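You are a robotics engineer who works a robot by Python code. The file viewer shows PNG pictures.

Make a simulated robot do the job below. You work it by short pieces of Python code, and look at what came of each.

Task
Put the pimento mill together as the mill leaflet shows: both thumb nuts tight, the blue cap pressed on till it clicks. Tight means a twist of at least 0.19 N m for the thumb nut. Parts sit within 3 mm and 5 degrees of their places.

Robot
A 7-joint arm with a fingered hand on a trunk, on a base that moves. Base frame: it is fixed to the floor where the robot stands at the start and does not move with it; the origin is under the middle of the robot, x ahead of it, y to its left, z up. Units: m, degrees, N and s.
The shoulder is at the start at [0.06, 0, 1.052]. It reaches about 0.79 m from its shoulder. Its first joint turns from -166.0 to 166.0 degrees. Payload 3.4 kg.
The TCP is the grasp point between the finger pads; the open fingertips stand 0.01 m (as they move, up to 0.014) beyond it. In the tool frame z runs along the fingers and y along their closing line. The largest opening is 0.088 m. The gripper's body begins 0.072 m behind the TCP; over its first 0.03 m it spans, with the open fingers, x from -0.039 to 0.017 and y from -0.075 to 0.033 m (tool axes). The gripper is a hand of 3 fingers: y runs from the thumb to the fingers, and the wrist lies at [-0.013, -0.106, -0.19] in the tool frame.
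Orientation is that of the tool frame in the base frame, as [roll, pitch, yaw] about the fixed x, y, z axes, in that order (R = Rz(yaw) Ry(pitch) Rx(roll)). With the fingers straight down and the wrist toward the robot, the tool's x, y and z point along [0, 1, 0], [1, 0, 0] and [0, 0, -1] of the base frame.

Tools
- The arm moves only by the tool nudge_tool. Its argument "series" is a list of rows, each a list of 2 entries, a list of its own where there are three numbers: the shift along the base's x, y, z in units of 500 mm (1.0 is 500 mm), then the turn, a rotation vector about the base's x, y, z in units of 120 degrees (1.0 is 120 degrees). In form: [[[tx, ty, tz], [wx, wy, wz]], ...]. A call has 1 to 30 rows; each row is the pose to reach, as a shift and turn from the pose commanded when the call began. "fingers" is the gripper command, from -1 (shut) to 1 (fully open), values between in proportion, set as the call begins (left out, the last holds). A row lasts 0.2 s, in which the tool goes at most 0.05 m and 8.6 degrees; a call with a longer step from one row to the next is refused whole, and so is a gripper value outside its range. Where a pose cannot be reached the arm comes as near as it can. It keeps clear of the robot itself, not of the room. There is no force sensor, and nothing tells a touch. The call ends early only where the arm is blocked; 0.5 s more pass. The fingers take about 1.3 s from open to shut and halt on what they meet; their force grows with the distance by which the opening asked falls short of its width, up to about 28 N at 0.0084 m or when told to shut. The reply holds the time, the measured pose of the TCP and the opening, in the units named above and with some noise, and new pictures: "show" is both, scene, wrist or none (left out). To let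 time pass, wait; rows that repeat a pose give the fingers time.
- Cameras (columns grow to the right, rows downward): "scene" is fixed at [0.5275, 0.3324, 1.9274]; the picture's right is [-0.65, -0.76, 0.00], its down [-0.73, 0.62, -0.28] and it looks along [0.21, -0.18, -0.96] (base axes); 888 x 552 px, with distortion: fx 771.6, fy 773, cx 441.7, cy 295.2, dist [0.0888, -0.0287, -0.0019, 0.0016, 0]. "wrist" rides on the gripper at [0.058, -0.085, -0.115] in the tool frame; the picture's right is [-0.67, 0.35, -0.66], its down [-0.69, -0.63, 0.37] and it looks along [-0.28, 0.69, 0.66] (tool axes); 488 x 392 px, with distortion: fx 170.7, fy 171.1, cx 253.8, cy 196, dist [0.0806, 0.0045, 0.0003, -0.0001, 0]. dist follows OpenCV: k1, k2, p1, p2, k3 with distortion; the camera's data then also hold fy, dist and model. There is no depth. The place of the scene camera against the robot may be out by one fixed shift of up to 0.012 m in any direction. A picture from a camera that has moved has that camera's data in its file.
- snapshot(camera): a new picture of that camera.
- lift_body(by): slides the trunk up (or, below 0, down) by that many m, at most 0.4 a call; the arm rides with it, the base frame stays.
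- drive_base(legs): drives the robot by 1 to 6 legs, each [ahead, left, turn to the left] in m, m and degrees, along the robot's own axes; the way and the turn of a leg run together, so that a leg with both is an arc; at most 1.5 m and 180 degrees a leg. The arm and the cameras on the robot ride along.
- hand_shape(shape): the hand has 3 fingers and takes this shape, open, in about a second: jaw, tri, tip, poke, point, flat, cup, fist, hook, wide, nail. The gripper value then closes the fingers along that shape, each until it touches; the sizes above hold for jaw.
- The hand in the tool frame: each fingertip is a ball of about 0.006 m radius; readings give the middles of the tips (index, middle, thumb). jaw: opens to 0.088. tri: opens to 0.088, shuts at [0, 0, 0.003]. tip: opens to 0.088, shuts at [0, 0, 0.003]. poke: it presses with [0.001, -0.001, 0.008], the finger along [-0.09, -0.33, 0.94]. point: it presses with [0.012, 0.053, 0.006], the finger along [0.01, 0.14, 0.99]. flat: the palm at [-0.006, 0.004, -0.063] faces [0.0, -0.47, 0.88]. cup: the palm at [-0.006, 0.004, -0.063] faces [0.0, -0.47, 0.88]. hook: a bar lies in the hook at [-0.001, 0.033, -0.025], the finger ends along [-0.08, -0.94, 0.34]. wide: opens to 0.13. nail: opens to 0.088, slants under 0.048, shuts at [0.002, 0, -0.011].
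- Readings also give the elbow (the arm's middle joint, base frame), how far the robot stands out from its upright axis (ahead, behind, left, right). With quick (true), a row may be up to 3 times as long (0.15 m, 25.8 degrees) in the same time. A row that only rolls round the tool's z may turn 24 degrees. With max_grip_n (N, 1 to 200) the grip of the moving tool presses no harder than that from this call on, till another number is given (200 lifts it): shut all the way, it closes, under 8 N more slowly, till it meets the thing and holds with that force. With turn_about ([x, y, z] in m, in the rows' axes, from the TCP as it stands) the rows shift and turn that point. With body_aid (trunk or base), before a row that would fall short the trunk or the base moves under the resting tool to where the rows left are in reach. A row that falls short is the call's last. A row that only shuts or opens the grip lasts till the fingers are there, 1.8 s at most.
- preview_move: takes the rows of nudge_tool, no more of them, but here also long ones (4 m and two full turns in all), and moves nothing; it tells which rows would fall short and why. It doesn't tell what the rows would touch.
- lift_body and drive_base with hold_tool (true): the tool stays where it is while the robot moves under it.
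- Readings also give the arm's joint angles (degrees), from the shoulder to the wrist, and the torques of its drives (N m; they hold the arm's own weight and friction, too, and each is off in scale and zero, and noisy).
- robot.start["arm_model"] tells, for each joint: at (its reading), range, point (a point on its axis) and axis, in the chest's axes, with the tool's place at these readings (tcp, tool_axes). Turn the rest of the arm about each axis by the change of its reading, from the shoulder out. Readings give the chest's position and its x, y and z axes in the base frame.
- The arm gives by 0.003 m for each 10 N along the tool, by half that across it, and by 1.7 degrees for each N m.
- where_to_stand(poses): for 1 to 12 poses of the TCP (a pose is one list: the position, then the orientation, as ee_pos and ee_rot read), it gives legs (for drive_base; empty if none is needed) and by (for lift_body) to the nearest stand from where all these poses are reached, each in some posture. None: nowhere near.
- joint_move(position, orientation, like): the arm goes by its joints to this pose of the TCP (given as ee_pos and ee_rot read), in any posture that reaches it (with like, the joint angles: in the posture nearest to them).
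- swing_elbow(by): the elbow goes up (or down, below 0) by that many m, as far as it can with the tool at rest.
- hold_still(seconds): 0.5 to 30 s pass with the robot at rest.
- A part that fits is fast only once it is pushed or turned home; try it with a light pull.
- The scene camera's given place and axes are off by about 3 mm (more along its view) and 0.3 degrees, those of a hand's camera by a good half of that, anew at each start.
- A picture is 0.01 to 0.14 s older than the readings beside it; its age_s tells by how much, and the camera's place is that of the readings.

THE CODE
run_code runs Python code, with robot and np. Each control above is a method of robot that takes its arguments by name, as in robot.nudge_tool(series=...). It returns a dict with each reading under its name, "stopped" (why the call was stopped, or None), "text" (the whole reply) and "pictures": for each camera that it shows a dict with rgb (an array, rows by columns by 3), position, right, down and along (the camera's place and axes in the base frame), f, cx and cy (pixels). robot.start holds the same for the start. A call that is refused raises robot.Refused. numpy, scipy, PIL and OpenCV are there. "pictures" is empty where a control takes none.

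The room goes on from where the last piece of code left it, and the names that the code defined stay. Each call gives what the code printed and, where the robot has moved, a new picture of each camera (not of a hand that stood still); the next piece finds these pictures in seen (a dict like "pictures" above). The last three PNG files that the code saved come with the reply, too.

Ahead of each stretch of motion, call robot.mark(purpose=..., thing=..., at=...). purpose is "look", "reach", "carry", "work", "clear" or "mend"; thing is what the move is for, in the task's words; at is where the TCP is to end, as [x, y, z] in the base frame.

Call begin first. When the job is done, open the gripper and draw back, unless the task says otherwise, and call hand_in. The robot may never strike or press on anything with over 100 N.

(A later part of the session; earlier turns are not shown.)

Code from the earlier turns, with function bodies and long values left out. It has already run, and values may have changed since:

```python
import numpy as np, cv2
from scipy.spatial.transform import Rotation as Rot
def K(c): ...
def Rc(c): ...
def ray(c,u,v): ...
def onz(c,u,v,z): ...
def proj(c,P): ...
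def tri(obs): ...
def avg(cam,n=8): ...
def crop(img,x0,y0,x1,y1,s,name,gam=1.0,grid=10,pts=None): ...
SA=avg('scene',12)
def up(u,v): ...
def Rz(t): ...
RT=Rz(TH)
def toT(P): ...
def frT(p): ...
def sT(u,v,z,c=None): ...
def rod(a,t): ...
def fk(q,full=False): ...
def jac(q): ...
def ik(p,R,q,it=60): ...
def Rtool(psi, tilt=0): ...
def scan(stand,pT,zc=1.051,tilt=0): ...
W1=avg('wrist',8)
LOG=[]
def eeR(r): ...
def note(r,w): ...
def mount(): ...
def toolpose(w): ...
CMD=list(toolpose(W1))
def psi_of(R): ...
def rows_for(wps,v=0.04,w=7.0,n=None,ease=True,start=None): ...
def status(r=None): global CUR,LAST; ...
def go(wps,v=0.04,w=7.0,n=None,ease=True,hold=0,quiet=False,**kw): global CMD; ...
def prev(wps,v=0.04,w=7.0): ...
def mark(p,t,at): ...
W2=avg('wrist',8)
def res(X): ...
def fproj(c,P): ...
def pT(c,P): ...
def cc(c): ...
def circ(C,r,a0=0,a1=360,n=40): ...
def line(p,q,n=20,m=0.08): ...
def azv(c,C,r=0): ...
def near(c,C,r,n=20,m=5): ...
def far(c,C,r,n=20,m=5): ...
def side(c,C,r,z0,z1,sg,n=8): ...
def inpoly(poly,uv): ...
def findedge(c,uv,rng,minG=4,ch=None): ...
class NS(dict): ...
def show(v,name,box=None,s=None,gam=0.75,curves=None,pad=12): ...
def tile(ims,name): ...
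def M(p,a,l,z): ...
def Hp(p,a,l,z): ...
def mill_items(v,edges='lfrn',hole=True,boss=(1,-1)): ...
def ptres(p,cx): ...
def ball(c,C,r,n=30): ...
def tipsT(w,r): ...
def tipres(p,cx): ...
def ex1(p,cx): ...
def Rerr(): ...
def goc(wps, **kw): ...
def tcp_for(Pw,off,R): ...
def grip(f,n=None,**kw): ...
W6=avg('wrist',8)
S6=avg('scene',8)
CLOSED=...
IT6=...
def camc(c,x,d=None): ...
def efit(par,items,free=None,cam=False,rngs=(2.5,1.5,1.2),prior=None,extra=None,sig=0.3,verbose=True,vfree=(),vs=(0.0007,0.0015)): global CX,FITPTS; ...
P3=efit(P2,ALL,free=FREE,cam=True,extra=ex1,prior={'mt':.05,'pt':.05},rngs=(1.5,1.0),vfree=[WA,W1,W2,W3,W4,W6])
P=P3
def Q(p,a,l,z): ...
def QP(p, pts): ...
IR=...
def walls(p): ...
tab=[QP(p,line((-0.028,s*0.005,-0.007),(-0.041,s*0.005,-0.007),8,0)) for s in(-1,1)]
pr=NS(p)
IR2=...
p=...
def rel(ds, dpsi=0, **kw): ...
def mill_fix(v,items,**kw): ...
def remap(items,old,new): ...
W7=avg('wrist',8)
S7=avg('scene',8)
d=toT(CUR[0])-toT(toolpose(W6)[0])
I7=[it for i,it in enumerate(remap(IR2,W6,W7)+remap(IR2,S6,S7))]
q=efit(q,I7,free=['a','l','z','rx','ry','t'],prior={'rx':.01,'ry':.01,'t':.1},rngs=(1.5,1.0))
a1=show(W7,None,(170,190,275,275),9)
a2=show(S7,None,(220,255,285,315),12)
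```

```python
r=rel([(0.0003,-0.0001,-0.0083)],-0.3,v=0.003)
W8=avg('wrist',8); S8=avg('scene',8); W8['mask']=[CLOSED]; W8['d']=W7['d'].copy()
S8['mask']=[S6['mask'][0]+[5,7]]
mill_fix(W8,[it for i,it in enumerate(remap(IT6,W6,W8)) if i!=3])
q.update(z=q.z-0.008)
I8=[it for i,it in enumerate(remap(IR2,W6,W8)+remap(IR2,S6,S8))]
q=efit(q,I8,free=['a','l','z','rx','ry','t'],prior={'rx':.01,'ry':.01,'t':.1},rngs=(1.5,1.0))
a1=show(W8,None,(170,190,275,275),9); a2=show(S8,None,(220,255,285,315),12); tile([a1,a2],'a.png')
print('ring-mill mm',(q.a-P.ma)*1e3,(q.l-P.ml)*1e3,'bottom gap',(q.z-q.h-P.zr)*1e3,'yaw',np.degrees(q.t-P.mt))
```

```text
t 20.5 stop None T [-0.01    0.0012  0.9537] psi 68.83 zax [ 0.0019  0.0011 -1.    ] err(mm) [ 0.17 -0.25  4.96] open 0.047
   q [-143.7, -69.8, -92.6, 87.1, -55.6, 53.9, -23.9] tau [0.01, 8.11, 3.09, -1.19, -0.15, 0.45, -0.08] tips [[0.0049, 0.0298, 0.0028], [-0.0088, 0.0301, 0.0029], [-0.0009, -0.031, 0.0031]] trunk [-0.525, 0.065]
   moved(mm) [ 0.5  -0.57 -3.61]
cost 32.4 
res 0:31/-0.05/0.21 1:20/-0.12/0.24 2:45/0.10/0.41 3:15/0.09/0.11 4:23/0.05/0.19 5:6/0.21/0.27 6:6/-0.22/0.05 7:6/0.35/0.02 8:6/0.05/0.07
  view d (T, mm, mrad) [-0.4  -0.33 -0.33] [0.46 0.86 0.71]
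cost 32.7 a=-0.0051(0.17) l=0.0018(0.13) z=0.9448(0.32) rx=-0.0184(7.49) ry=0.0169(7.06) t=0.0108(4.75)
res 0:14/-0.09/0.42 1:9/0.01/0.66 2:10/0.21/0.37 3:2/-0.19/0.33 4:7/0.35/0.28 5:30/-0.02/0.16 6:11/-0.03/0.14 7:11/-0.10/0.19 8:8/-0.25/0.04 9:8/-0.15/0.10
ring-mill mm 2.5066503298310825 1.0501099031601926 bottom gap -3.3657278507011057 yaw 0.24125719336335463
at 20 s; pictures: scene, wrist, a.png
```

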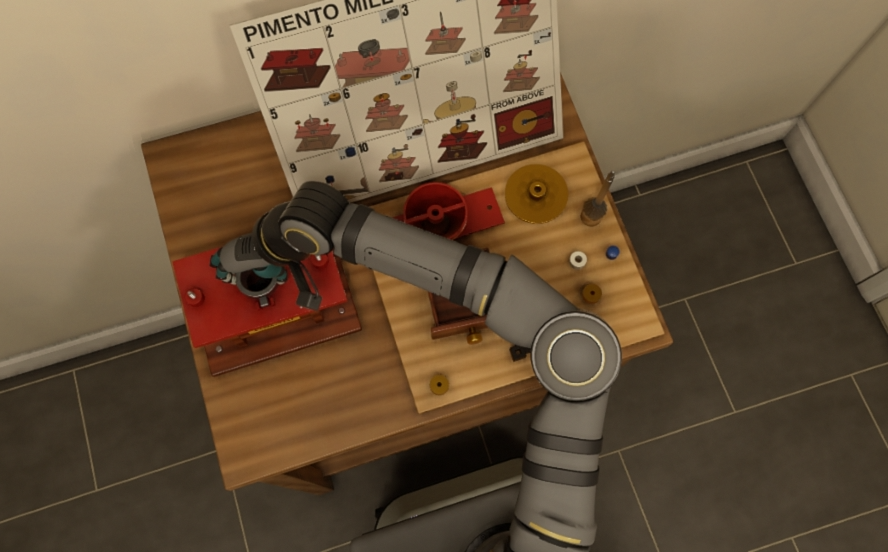

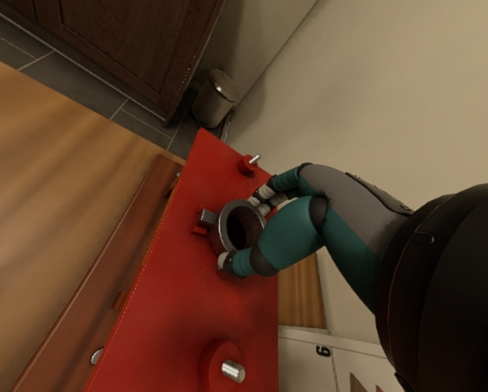

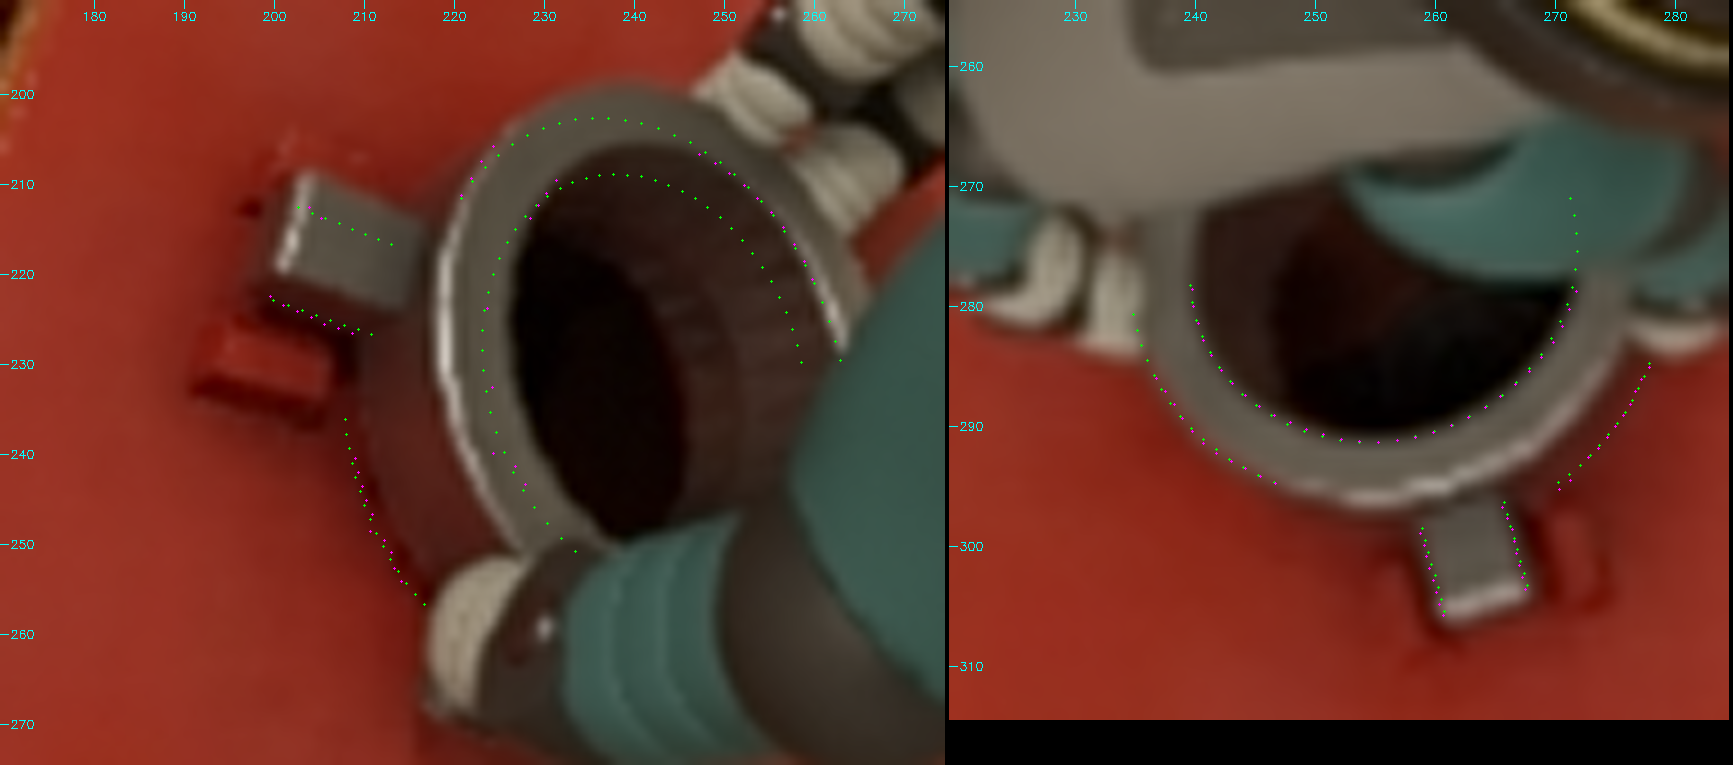

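```python
q.update(a=-0.0078,l=0.0005,z=0.953,rx=0,ry=0.02)
q=efit(q,I8,free=['a','l','z','rx','ry','t'],prior={'rx':.02,'ry':.02,'t':.1},rngs=(1.5,1.0))
a1=show(W8,None,(170,190,275,275),9); a2=show(S8,None,(220,255,285,315),12); tile([a1,a2],'a.png')
print('ring-mill mm',(q.a-P.ma)*1e3,(q.l-P.ml)*1e3,'bottom gap',(q.z-q.h-P.zr)*1e3,'yaw',np.degrees(q.t-P.mt))
tile([crop(W2,272,275,312,320,14,None,0.6),crop(W1,295,305,330,340,14,None,0.6),crop(SA,350,30,390,70,14,None,0.8),],'b.png')
tile([crop(W8,205,200,270,260,12,None,0.3),crop(S8,230,260,285,305,14,None,0.3)],'c.png')
def force(r1,r0):
    p,R,J=jac(np.array(r1['joint angles'])); dt=np.array(r1['joint torques'])-np.array(r0['joint torques'])
    C=np.array(r1['chest axes']).T
    F=-np.linalg.lstsq(J[:3].T,dt,rcond=None)[0]; return (C@F)@RT, dt+J[:3].T@F
print(force(LOG[-1][0],LOG[-2][0]))
```

```text
cost 16.2 a=-0.0086(0.13) l=0.0003(0.13) z=0.9546(0.27) rx=-0.0171(7.01) ry=0.0278(7.15) t=0.0119(4.12)
res 0:12/-0.21/0.21 1:39/0.05/0.12 2:11/0.04/0.12 3:8/0.01/0.19 4:8/0.18/0.08 5:30/0.02/0.16 6:11/0.08/0.16 7:10/0.11/0.21 8:8/-0.26/0.03 9:8/-0.24/0.10
ring-mill mm -1.0319425607389918 -0.4215856837170077 bottom gap 6.45704020904081 yaw 0.304226513969154
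(array([-1.7363, -0.7114, 12.4118]), array([-0.0221, -0.3051,  0.1117, -0.2924,  0.2692,  0.2316, -0.0381]))
at 20 s; pictures: a.png, b.png, c.png
```

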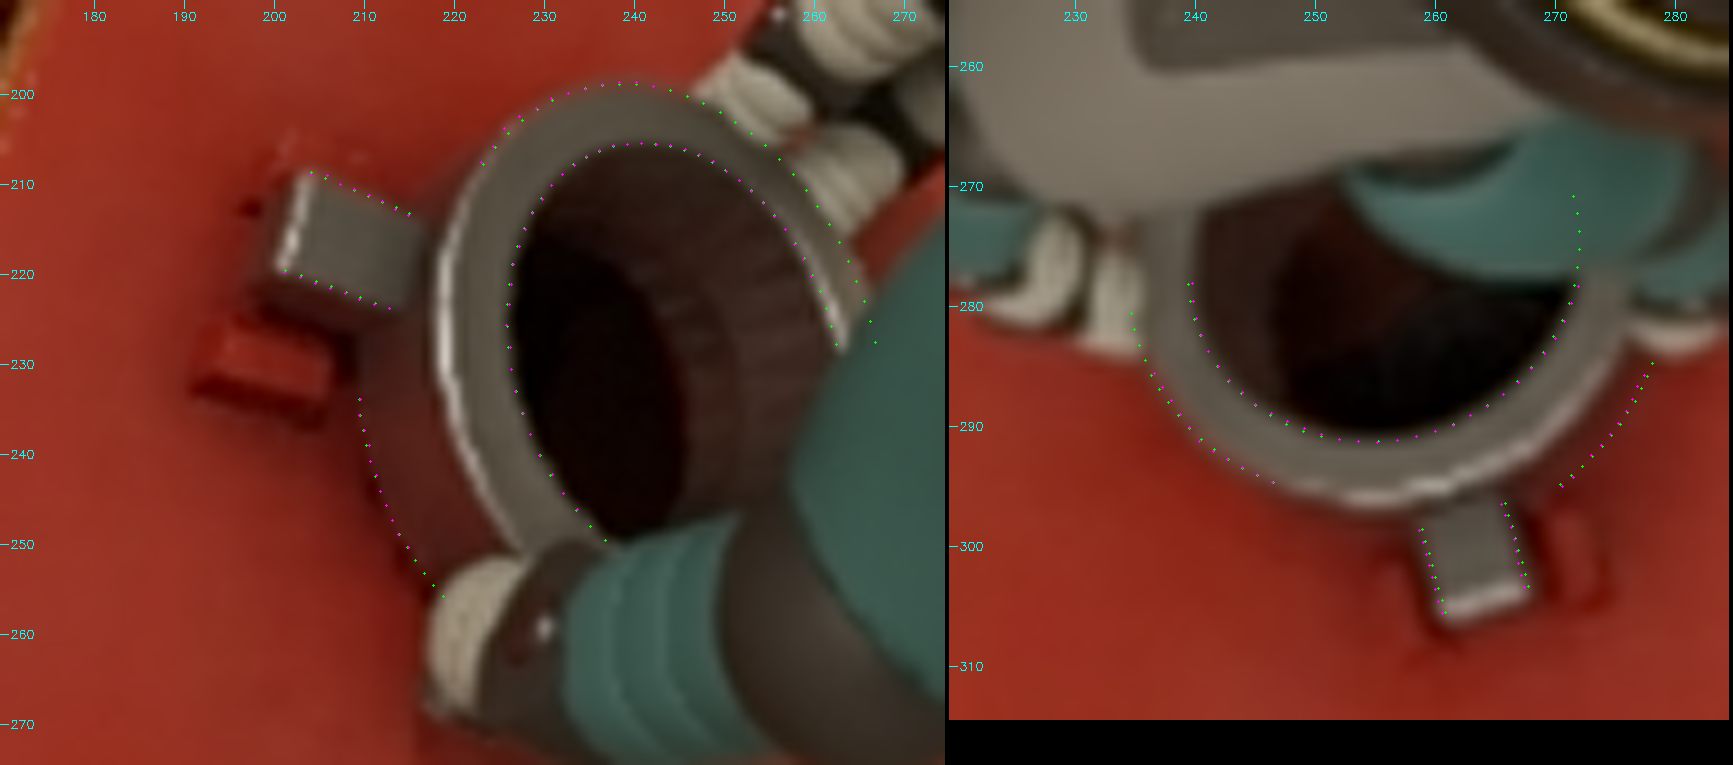

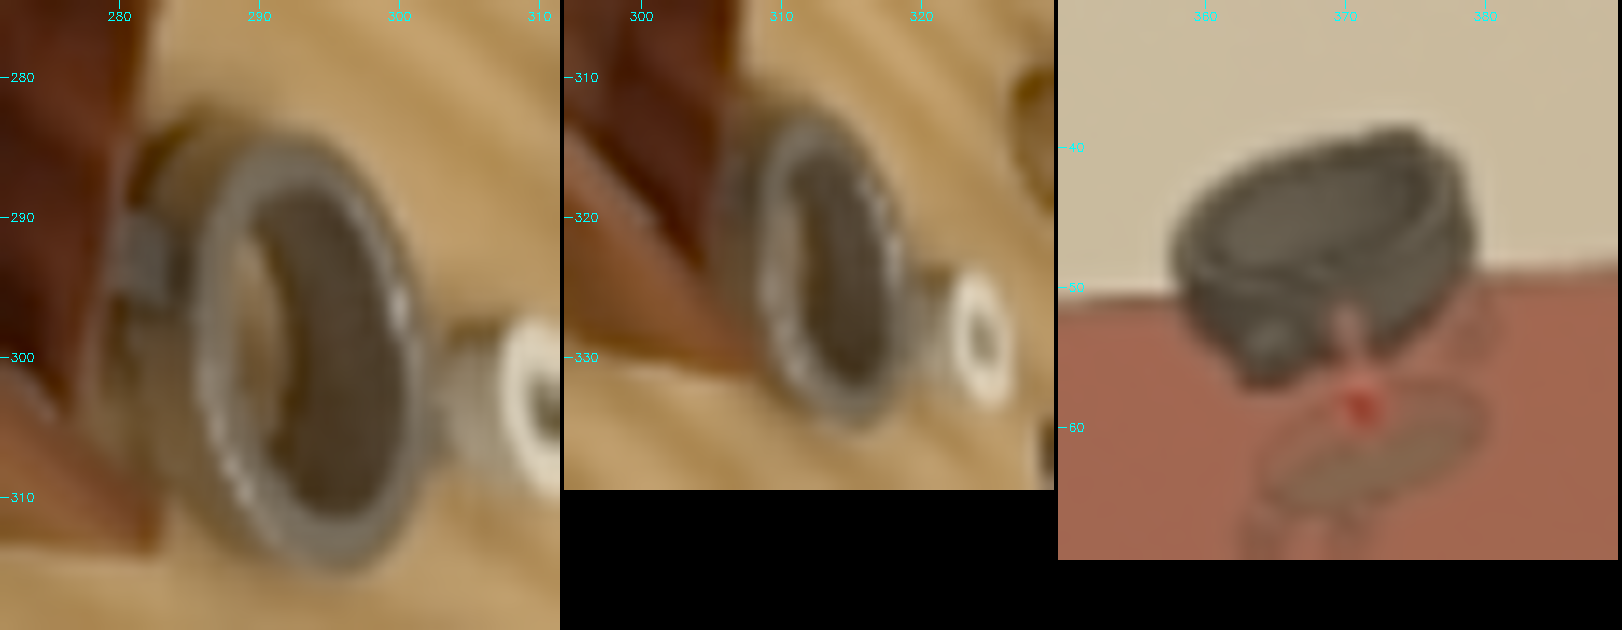

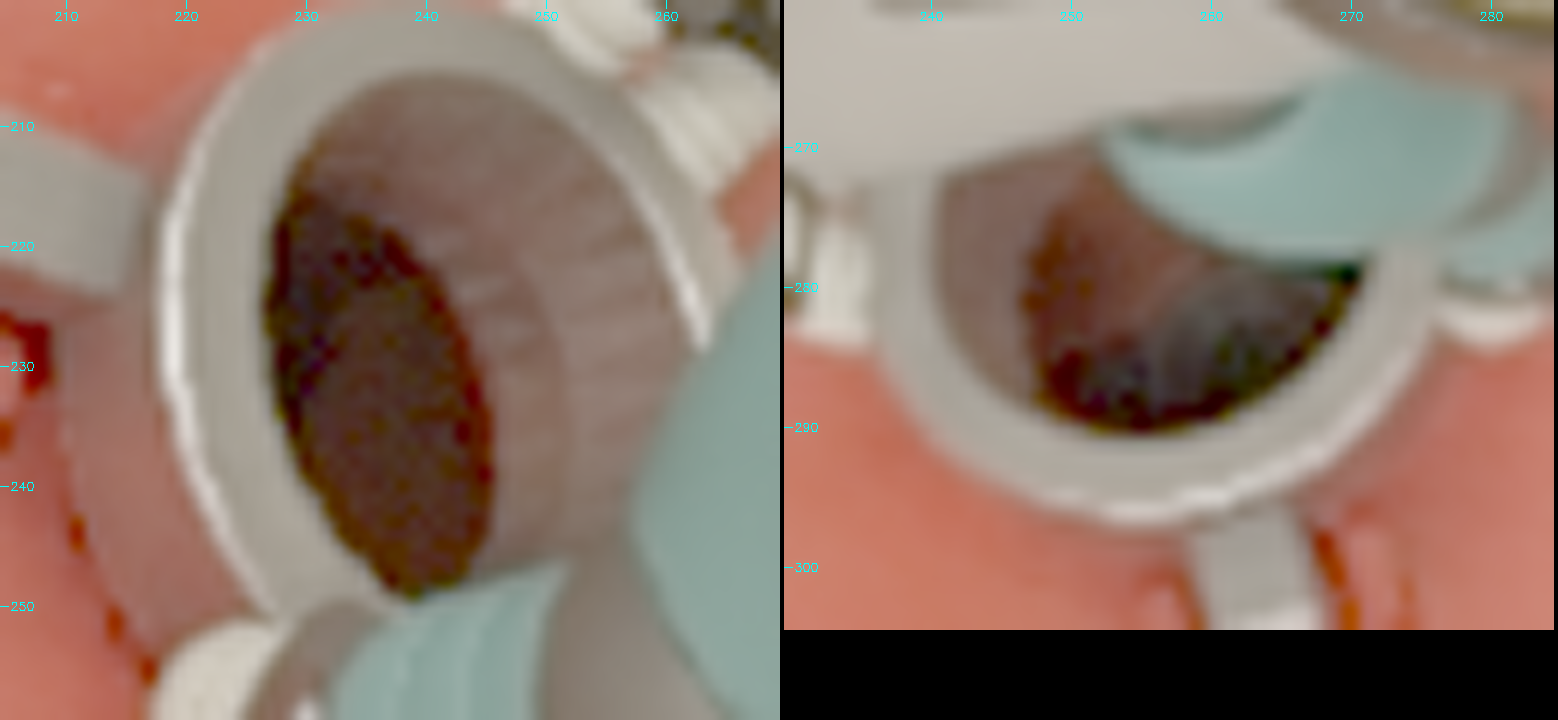

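```python
def tilt(rx,ry,dpsi=0): return Rz(np.radians(dpsi))@Rot.from_rotvec(RT@np.array([rx,ry,0])).as_matrix()
RFREE=LOG[-2][0]
mark('mend','grinding ring',(-0.0095,0.002,0.949))
c=toT(CMD[0]); Rn=tilt(0.008,-0.02)@CMD[1]
r=go([(c+[0.0002,0.0001,0.005],CMD[1]),(c+[0.0007,0.0004,0.006],Rn),(c+[0.0007,0.0004,0.0012],Rn)],v=0.003,w=1.0)
print('F',force(LAST,RFREE)[0])
def ringcheck():
    global W8,S8,q
    W8=avg('wrist',8); S8=avg('scene',8); W8['mask']=[CLOSED]
    S8['mask']=[S6['mask'][0]+[5,7]]
    mill_fix(W8,[it for i,it in enumerate(remap(IT6,W6,W8)) if i!=3],verbose=False)
    dd=toT(toolpose(W8)[0]+W8['d'][:3]); q.update(z=dd[2]+0.0005,a=dd[0]+0.0025,l=dd[1]-0.0003)
    I8=remap(IR2,W6,W8)+remap(IR2,S6,S8)
    q=efit(q,I8,free=['a','l','z','rx','ry','t'],prior={'rx':.02,'ry':.02,'t':.1},rngs=(2,1.5,1.0))
    a1=show(W8,None,(170,190,275,275),9); a2=show(S8,None,(220,255,285,315),12); tile([a1,a2],'a.png')
    print('ring-mill mm',(q.a-P.ma)*1e3,(q.l-P.ml)*1e3,'bottom gap',(q.z-q.h-P.zr)*1e3,'yaw',np.degrees(q.t-P.mt))
ringcheck()
```

```text
t 22.0 stop None T [-0.0108  0.0022  0.9547] psi 68.59 zax [ 0.0203  0.0062 -0.9998] err(mm) [-1.31  0.33  4.84] open 0.0468
   q [-142.9, -69.4, -92.6, 88.5, -56.2, 52.3, -23.2] tau [0.16, 9.46, 4.24, -0.94, -0.04, 0.19, 0.07] tips [[0.0049, 0.0298, 0.0028], [-0.0088, 0.0301, 0.0029], [0.0015, -0.031, 0.0029]] trunk [-0.525, 0.065]
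F [-0.0074  0.2835  8.6391]
cost 14.4 a=-0.0086(0.13) l=0.0003(0.12) z=0.9547(0.26) rx=-0.0149(6.79) ry=0.0189(6.96) t=-0.0009(4.08)
res 0:12/-0.17/0.16 1:39/0.03/0.11 2:11/0.03/0.11 3:8/0.08/0.22 4:8/0.10/0.07 5:30/0.01/0.17 6:11/0.06/0.14 7:9/0.18/0.22 8:8/-0.17/0.04 9:8/-0.27/0.23
ring-mill mm -0.9696799287895975 -0.4109651759110122 bottom gap 6.576158817105826 yaw -0.42906221292575814
at 22 s; pictures: scene, wrist, a.png
```

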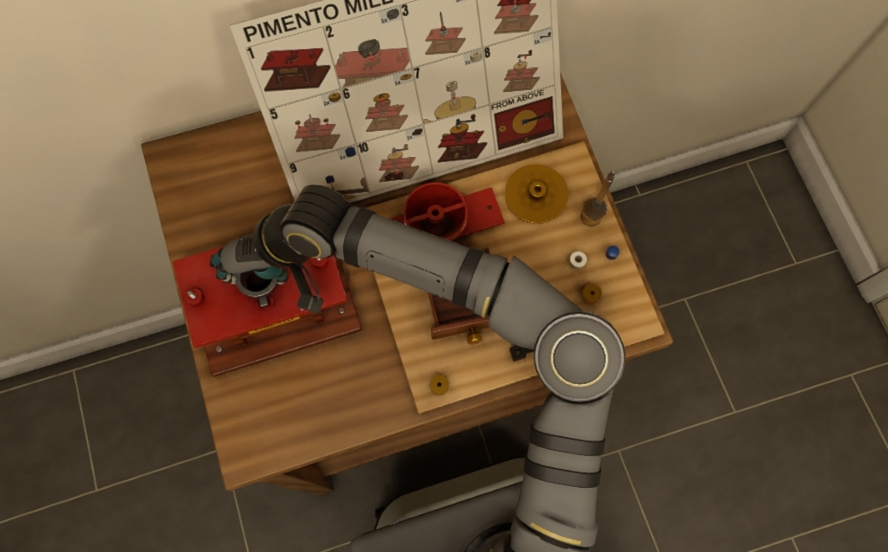

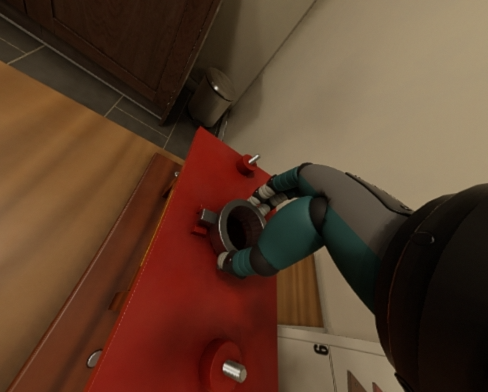

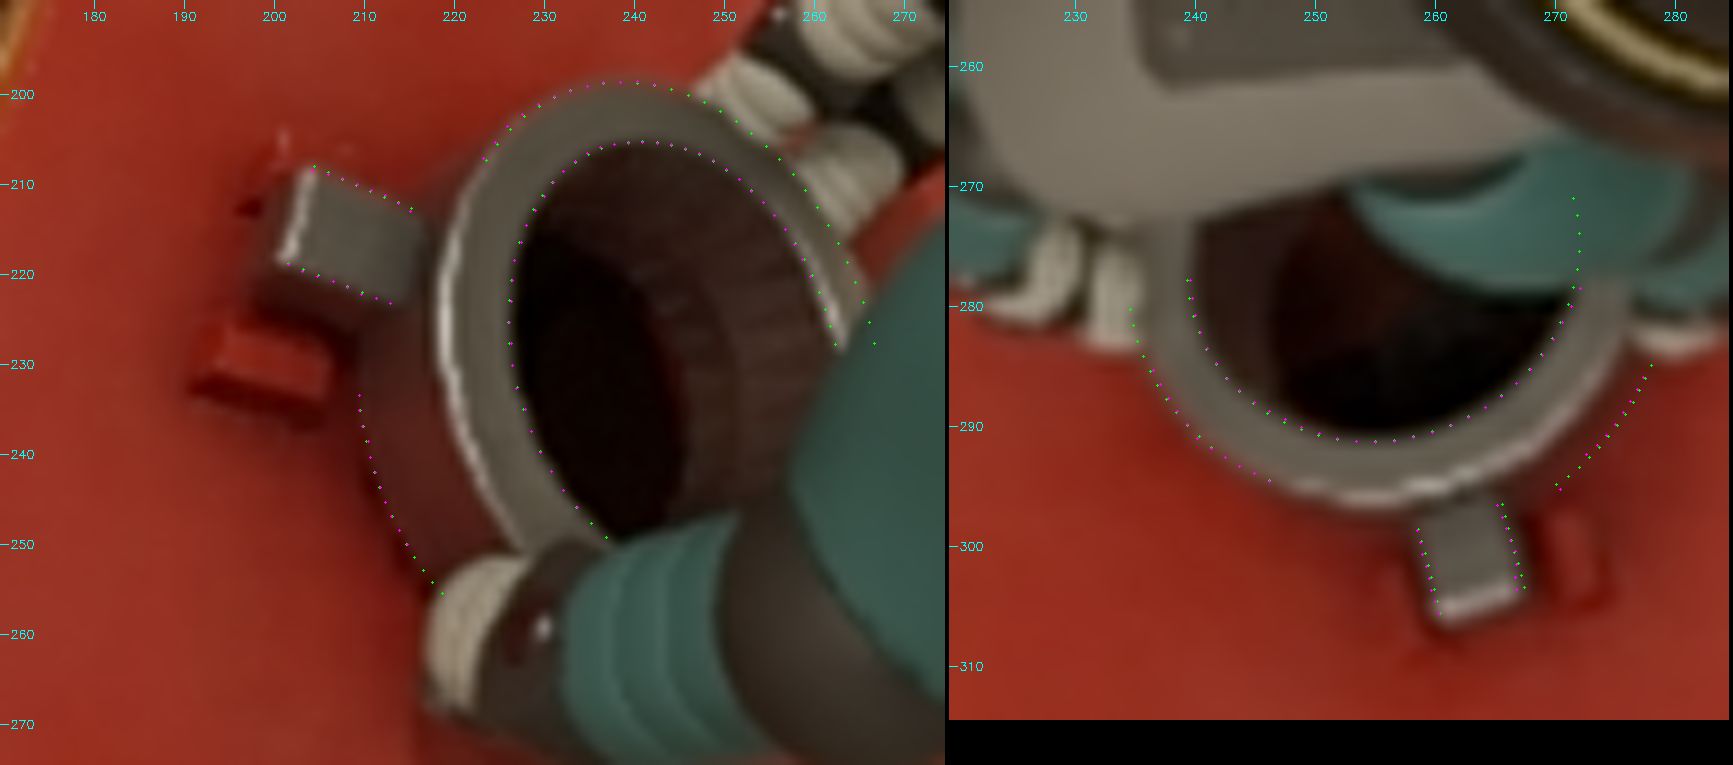

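```python
r=rel([(0,0,0.0068)],v=0.004)
print('F',force(LAST,RFREE)[0])
ringcheck()
```

```text
t 22.9 stop None T [-0.0109  0.0026  0.9567] psi 68.64 zax [ 0.0176  0.0061 -0.9998] err(mm) [-1.36  0.71  0.  ] open 0.0468
   q [-142.8, -69.1, -92.3, 88.4, -55.9, 52.6, -23.2] tau [0.19, 11.31, 8.15, -2.48, 0.27, -0.51, 0.03] tips [[0.0049, 0.0298, 0.0028], [-0.0088, 0.0301, 0.0029], [0.0015, -0.031, 0.0029]] trunk [-0.525, 0.065]
   moved(mm) [-0.05  0.38  1.96]
F [-0.4147  0.1419 -0.1457]
cost 14.4 a=-0.0090(0.13) l=0.0004(0.12) z=0.9569(0.26) rx=-0.0044(6.91) ry=0.0065(6.89) t=0.0011(4.07)
res 0:13/-0.12/0.13 1:39/0.03/0.11 2:12/0.05/0.09 3:8/0.04/0.23 4:8/0.04/0.08 5:30/0.03/0.11 6:10/0.00/0.11 7:11/0.15/0.28 8:8/-0.20/0.06 9:8/0.03/0.45
ring-mill mm -1.3719401343090565 -0.3259753626305327 bottom gap 8.735527903628416 yaw -0.31919530334708307
at 23 s; pictures: scene, wrist, a.png
```

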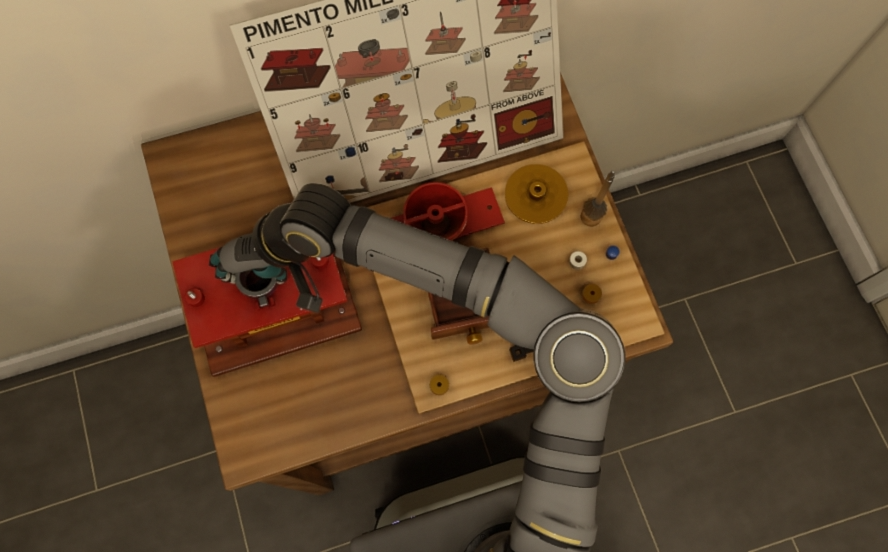

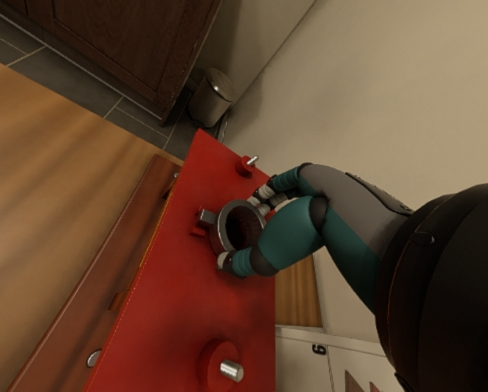

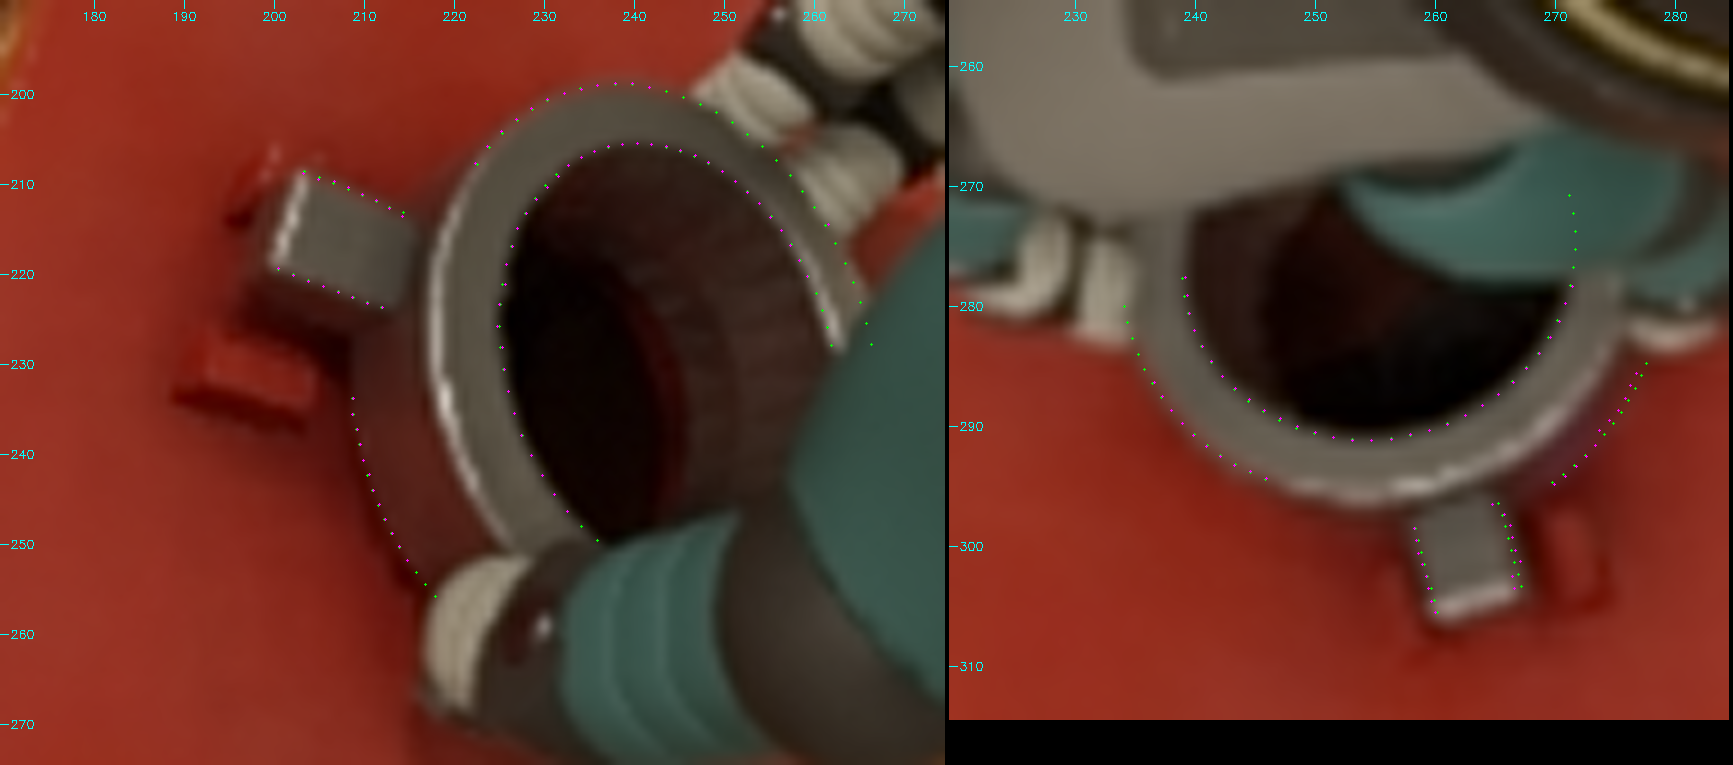

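```python
r=rel([(0.0016,0.0004,-0.001)],v=0.004)
print('F',force(LAST,RFREE)[0])
ringcheck()
```

```text
t 23.6 stop None T [-0.0084  0.0021  0.9563] psi 68.74 zax [ 0.0197  0.0055 -0.9998] err(mm) [-0.54 -0.16  0.55] open 0.0468
   q [-143.2, -69.3, -92.5, 87.9, -55.9, 52.7, -23.4] tau [-0.83, 10.62, 7.77, -2.66, 0.27, -0.43, 0.04] tips [[0.0049, 0.0298, 0.0028], [-0.0088, 0.0301, 0.0029], [0.0015, -0.031, 0.0029]] trunk [-0.525, 0.065]
   moved(mm) [ 2.42 -0.47 -0.45]
F [-2.2017 -2.3222  2.1675]
cost 12.8 a=-0.0073(0.13) l=0.0007(0.13) z=0.9563(0.27) rx=-0.0017(7.01) ry=0.0051(6.97) t=0.0025(4.08)
res 0:13/-0.13/0.14 1:39/0.03/0.12 2:12/0.04/0.13 3:8/0.01/0.21 4:8/0.02/0.08 5:27/0.05/0.16 6:9/-0.03/0.12 7:6/0.30/0.11 8:8/-0.17/0.06 9:8/0.10/0.31
ring-mill mm 0.33244671790398983 -0.048082494673742794 bottom gap 8.124241762762496 yaw -0.23466251596673185
at 24 s; pictures: scene, wrist, a.png
```

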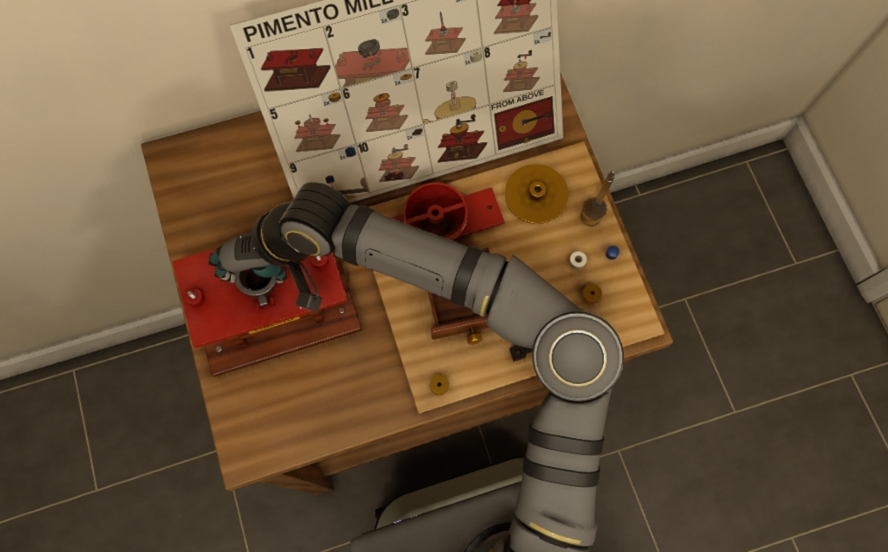

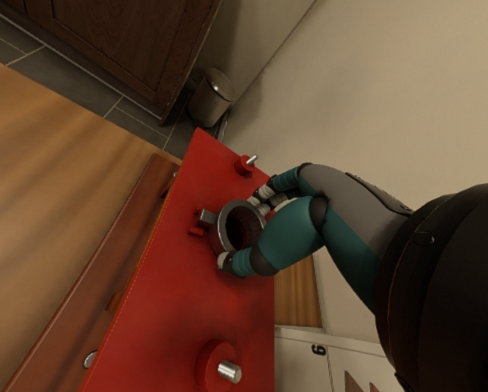

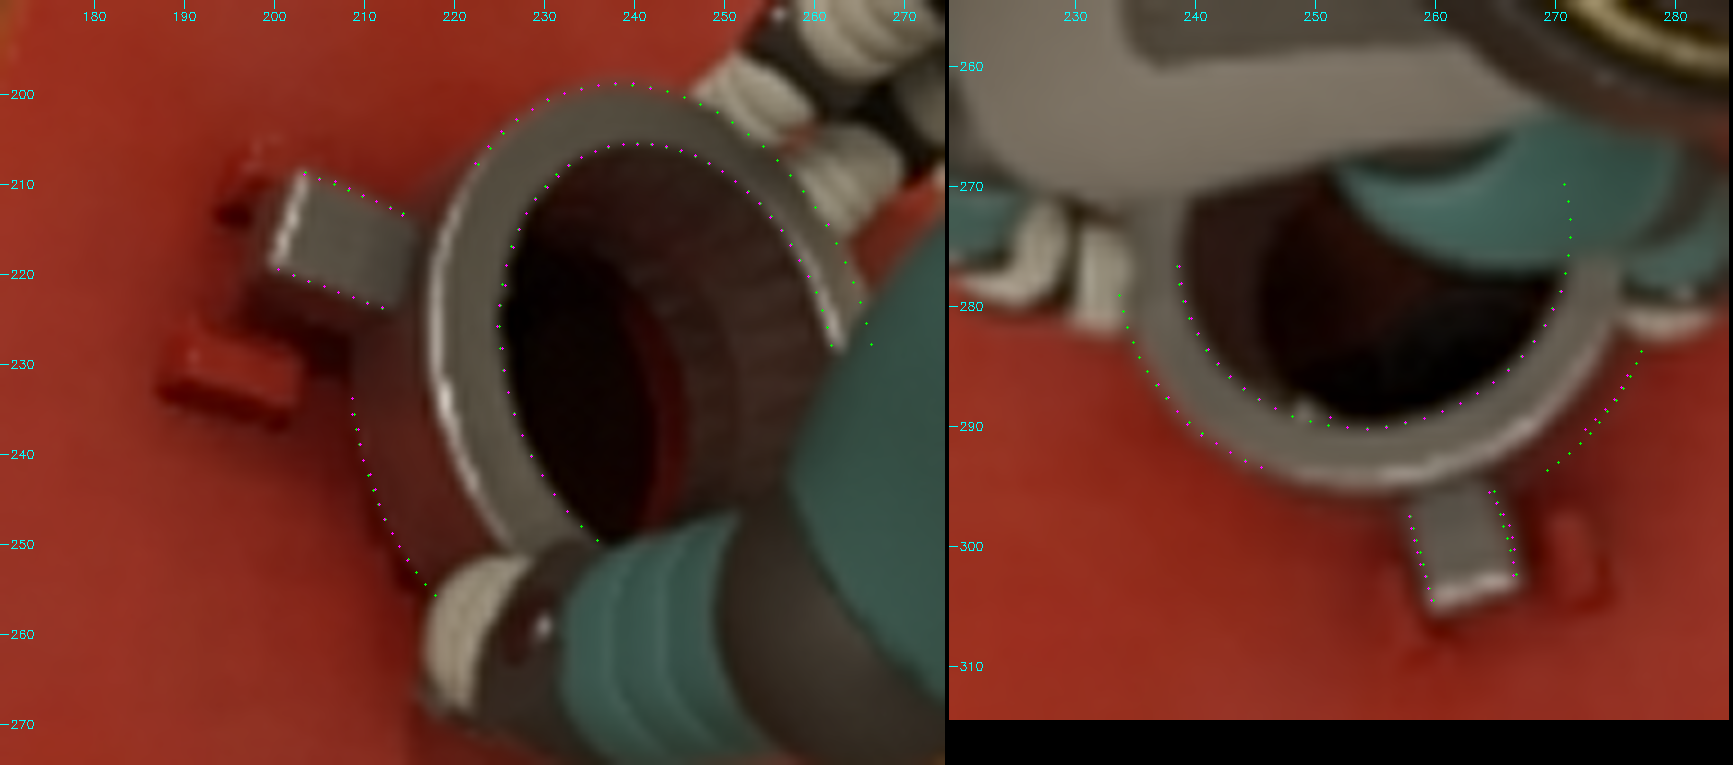

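```python
mark('carry','grinding ring',(-0.0085,0.002,0.948))
r=rel([(0,0,-0.005)],v=0.003)
F=force(LAST,RFREE)[0]; print('F',F)
ringcheck()
```

```text
t 24.4 stop None T [-0.0096  0.0003  0.9535] psi 68.58 zax [ 0.02    0.0059 -0.9998] err(mm) [-1.71 -2.01  2.8 ] open 0.0471
   q [-143.2, -69.4, -92.8, 88.0, -56.1, 52.4, -23.4] tau [-0.48, 9.16, 5.52, -2.23, -0.01, -0.15, -0.07] tips [[0.0049, 0.0298, 0.0028], [-0.0088, 0.0301, 0.0029], [0.0015, -0.031, 0.0029]] trunk [-0.525, 0.065]
   moved(mm) [-1.17 -1.85 -2.75]
F [-3.3341 -2.3169  7.6963]
cost 25.3 a=-0.0074(0.14) l=0.0011(0.13) z=0.9539(0.27) rx=-0.0233(7.32) ry=-0.0347(7.23) t=-0.0030(4.18)
res 0:12/-0.15/0.14 1:39/0.03/0.13 2:9/0.14/0.26 3:8/0.01/0.22 4:8/0.10/0.06 5:30/0.02/0.25 6:10/0.15/0.19 7:11/0.46/0.29 8:8/-0.06/0.06 9:8/-0.28/0.09
ring-mill mm 0.2555383361518785 0.3585179959624512 bottom gap 5.7927194606308685 yaw -0.551191547220128
at 24 s; pictures: scene, wrist, a.png
```

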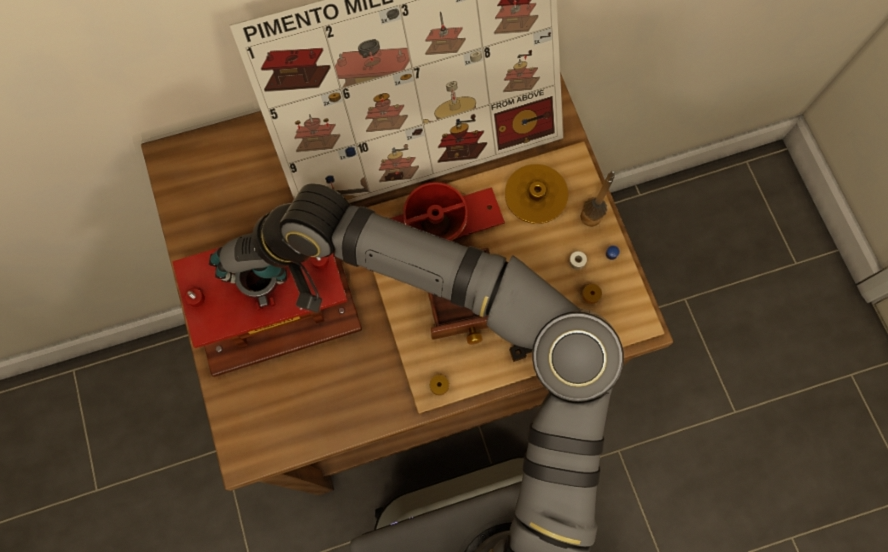

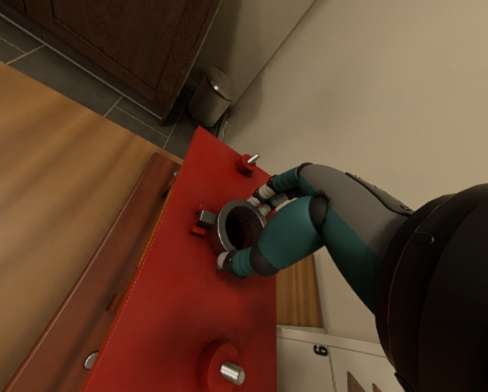

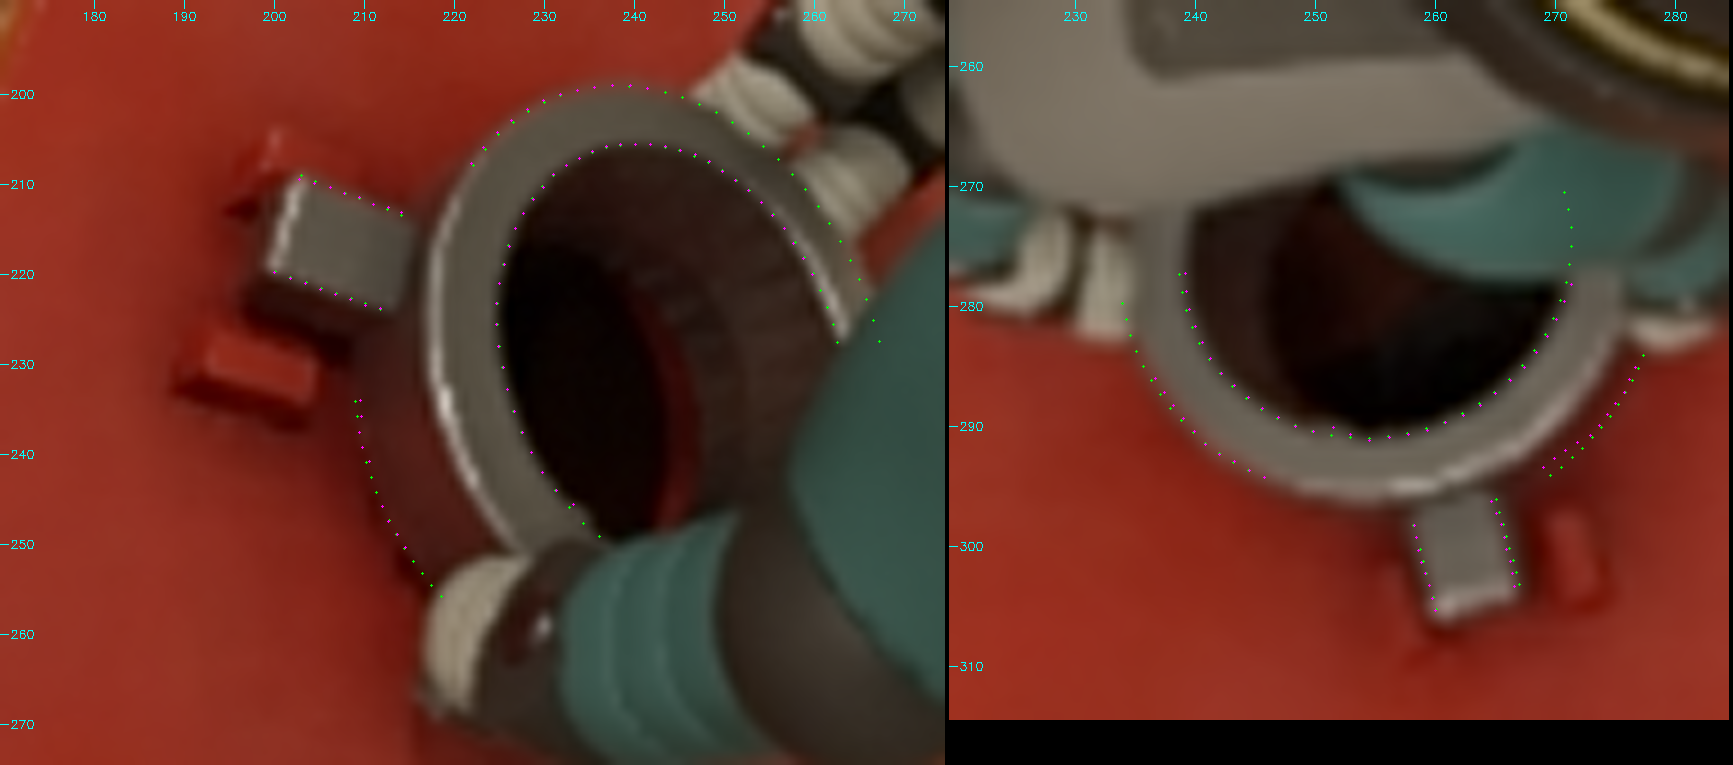

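```python
r=rel([(-0.0016,0.0012,0.0)],v=0.001)
F=force(LAST,RFREE)[0]; print('F',F)
ringcheck()
```

```text
t 25.1 stop None T [-0.01    0.0005  0.9534] psi 68.56 zax [ 0.0196  0.0042 -0.9998] err(mm) [-0.52 -3.04  2.66] open 0.0471
   q [-143.3, -69.3, -92.8, 88.1, -56.1, 52.3, -23.2] tau [-0.53, 9.82, 5.68, -1.26, 0.16, -0.27, 0.06] tips [[0.0049, 0.0298, 0.0028], [-0.0088, 0.0301, 0.0029], [0.0007, -0.0312, 0.0028]] trunk [-0.525, 0.065]
   moved(mm) [-0.41  0.18 -0.13]
F [-0.7585 -1.5036  6.378 ]
cost 19.2 a=-0.0075(0.14) l=0.0011(0.13) z=0.9538(0.27) rx=-0.0326(7.05) ry=-0.0419(7.27) t=-0.0030(4.21)
res 0:12/-0.13/0.14 1:39/0.02/0.14 2:11/0.05/0.18 3:8/-0.01/0.17 4:8/0.16/0.10 5:30/-0.02/0.19 6:10/0.17/0.12 7:11/0.45/0.23 8:8/-0.11/0.08 9:8/-0.26/0.09
ring-mill mm 0.08310430000084239 0.4183743349065877 bottom gap 5.70392537008424 yaw -0.5522191471413426
at 25 s; pictures: scene, wrist, a.png
```

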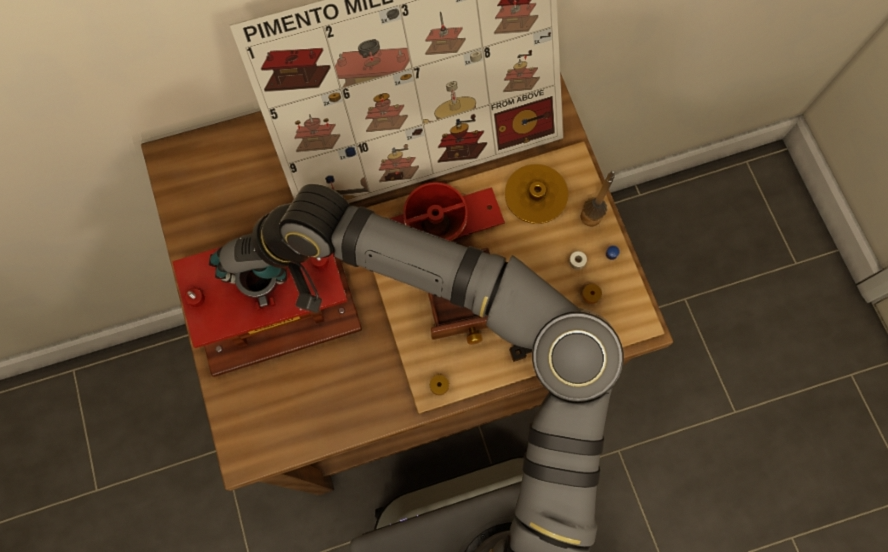

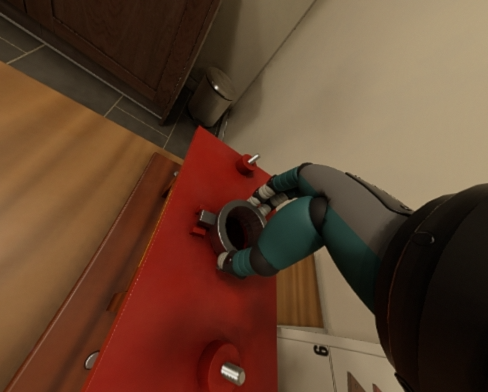

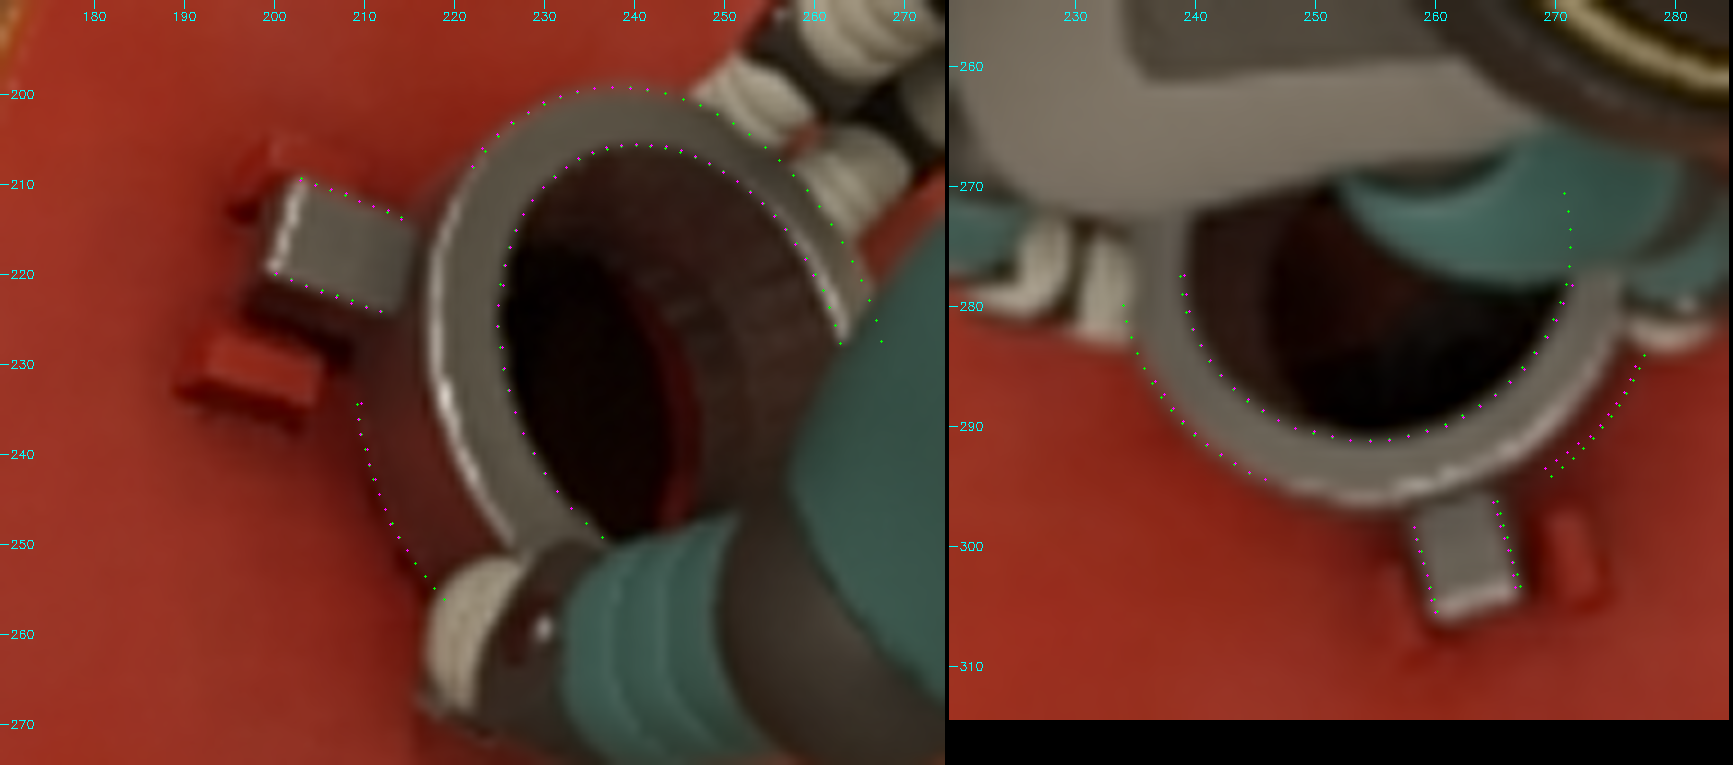

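```python
r=rel([(-0.0008,0.0003,0.0012),(-0.002,0.0006,0.0012)],v=0.001)
F=force(LAST,RFREE)[0]; print('F',F)
ringcheck()
```

```text
t 26.1 stop None T [-0.0107  0.0025  0.9529] psi 68.56 zax [ 0.0193  0.0054 -0.9998] err(mm) [ 0.78 -1.63  1.01] open 0.0471
   q [-143.0, -69.2, -92.8, 88.7, -56.1, 52.0, -23.0] tau [-0.75, 10.86, 7.59, -1.09, 0.65, -0.27, 0.17] tips [[0.0049, 0.0298, 0.0028], [-0.0088, 0.0301, 0.0029], [-0.0013, -0.0308, 0.0028]] trunk [-0.525, 0.065]
   moved(mm) [-0.7   2.01 -0.45]
F [ 2.0386 -0.7979  1.54  ]
cost 21.7 a=-0.0081(0.14) l=0.0014(0.13) z=0.9534(0.29) rx=-0.0153(7.54) ry=-0.0193(8.16) t=0.0093(4.32)
res 0:12/-0.16/0.11 1:37/0.03/0.19 2:8/0.23/0.37 3:8/0.03/0.23 4:8/0.06/0.12 5:30/0.01/0.19 6:10/0.05/0.09 7:9/0.35/0.30 8:8/-0.09/0.06 9:8/-0.17/0.23
ring-mill mm -0.5104892023277902 0.6911992824053816 bottom gap 5.263105237798604 yaw 0.1541223095730897
at 26 s; pictures: scene, wrist, a.png
```

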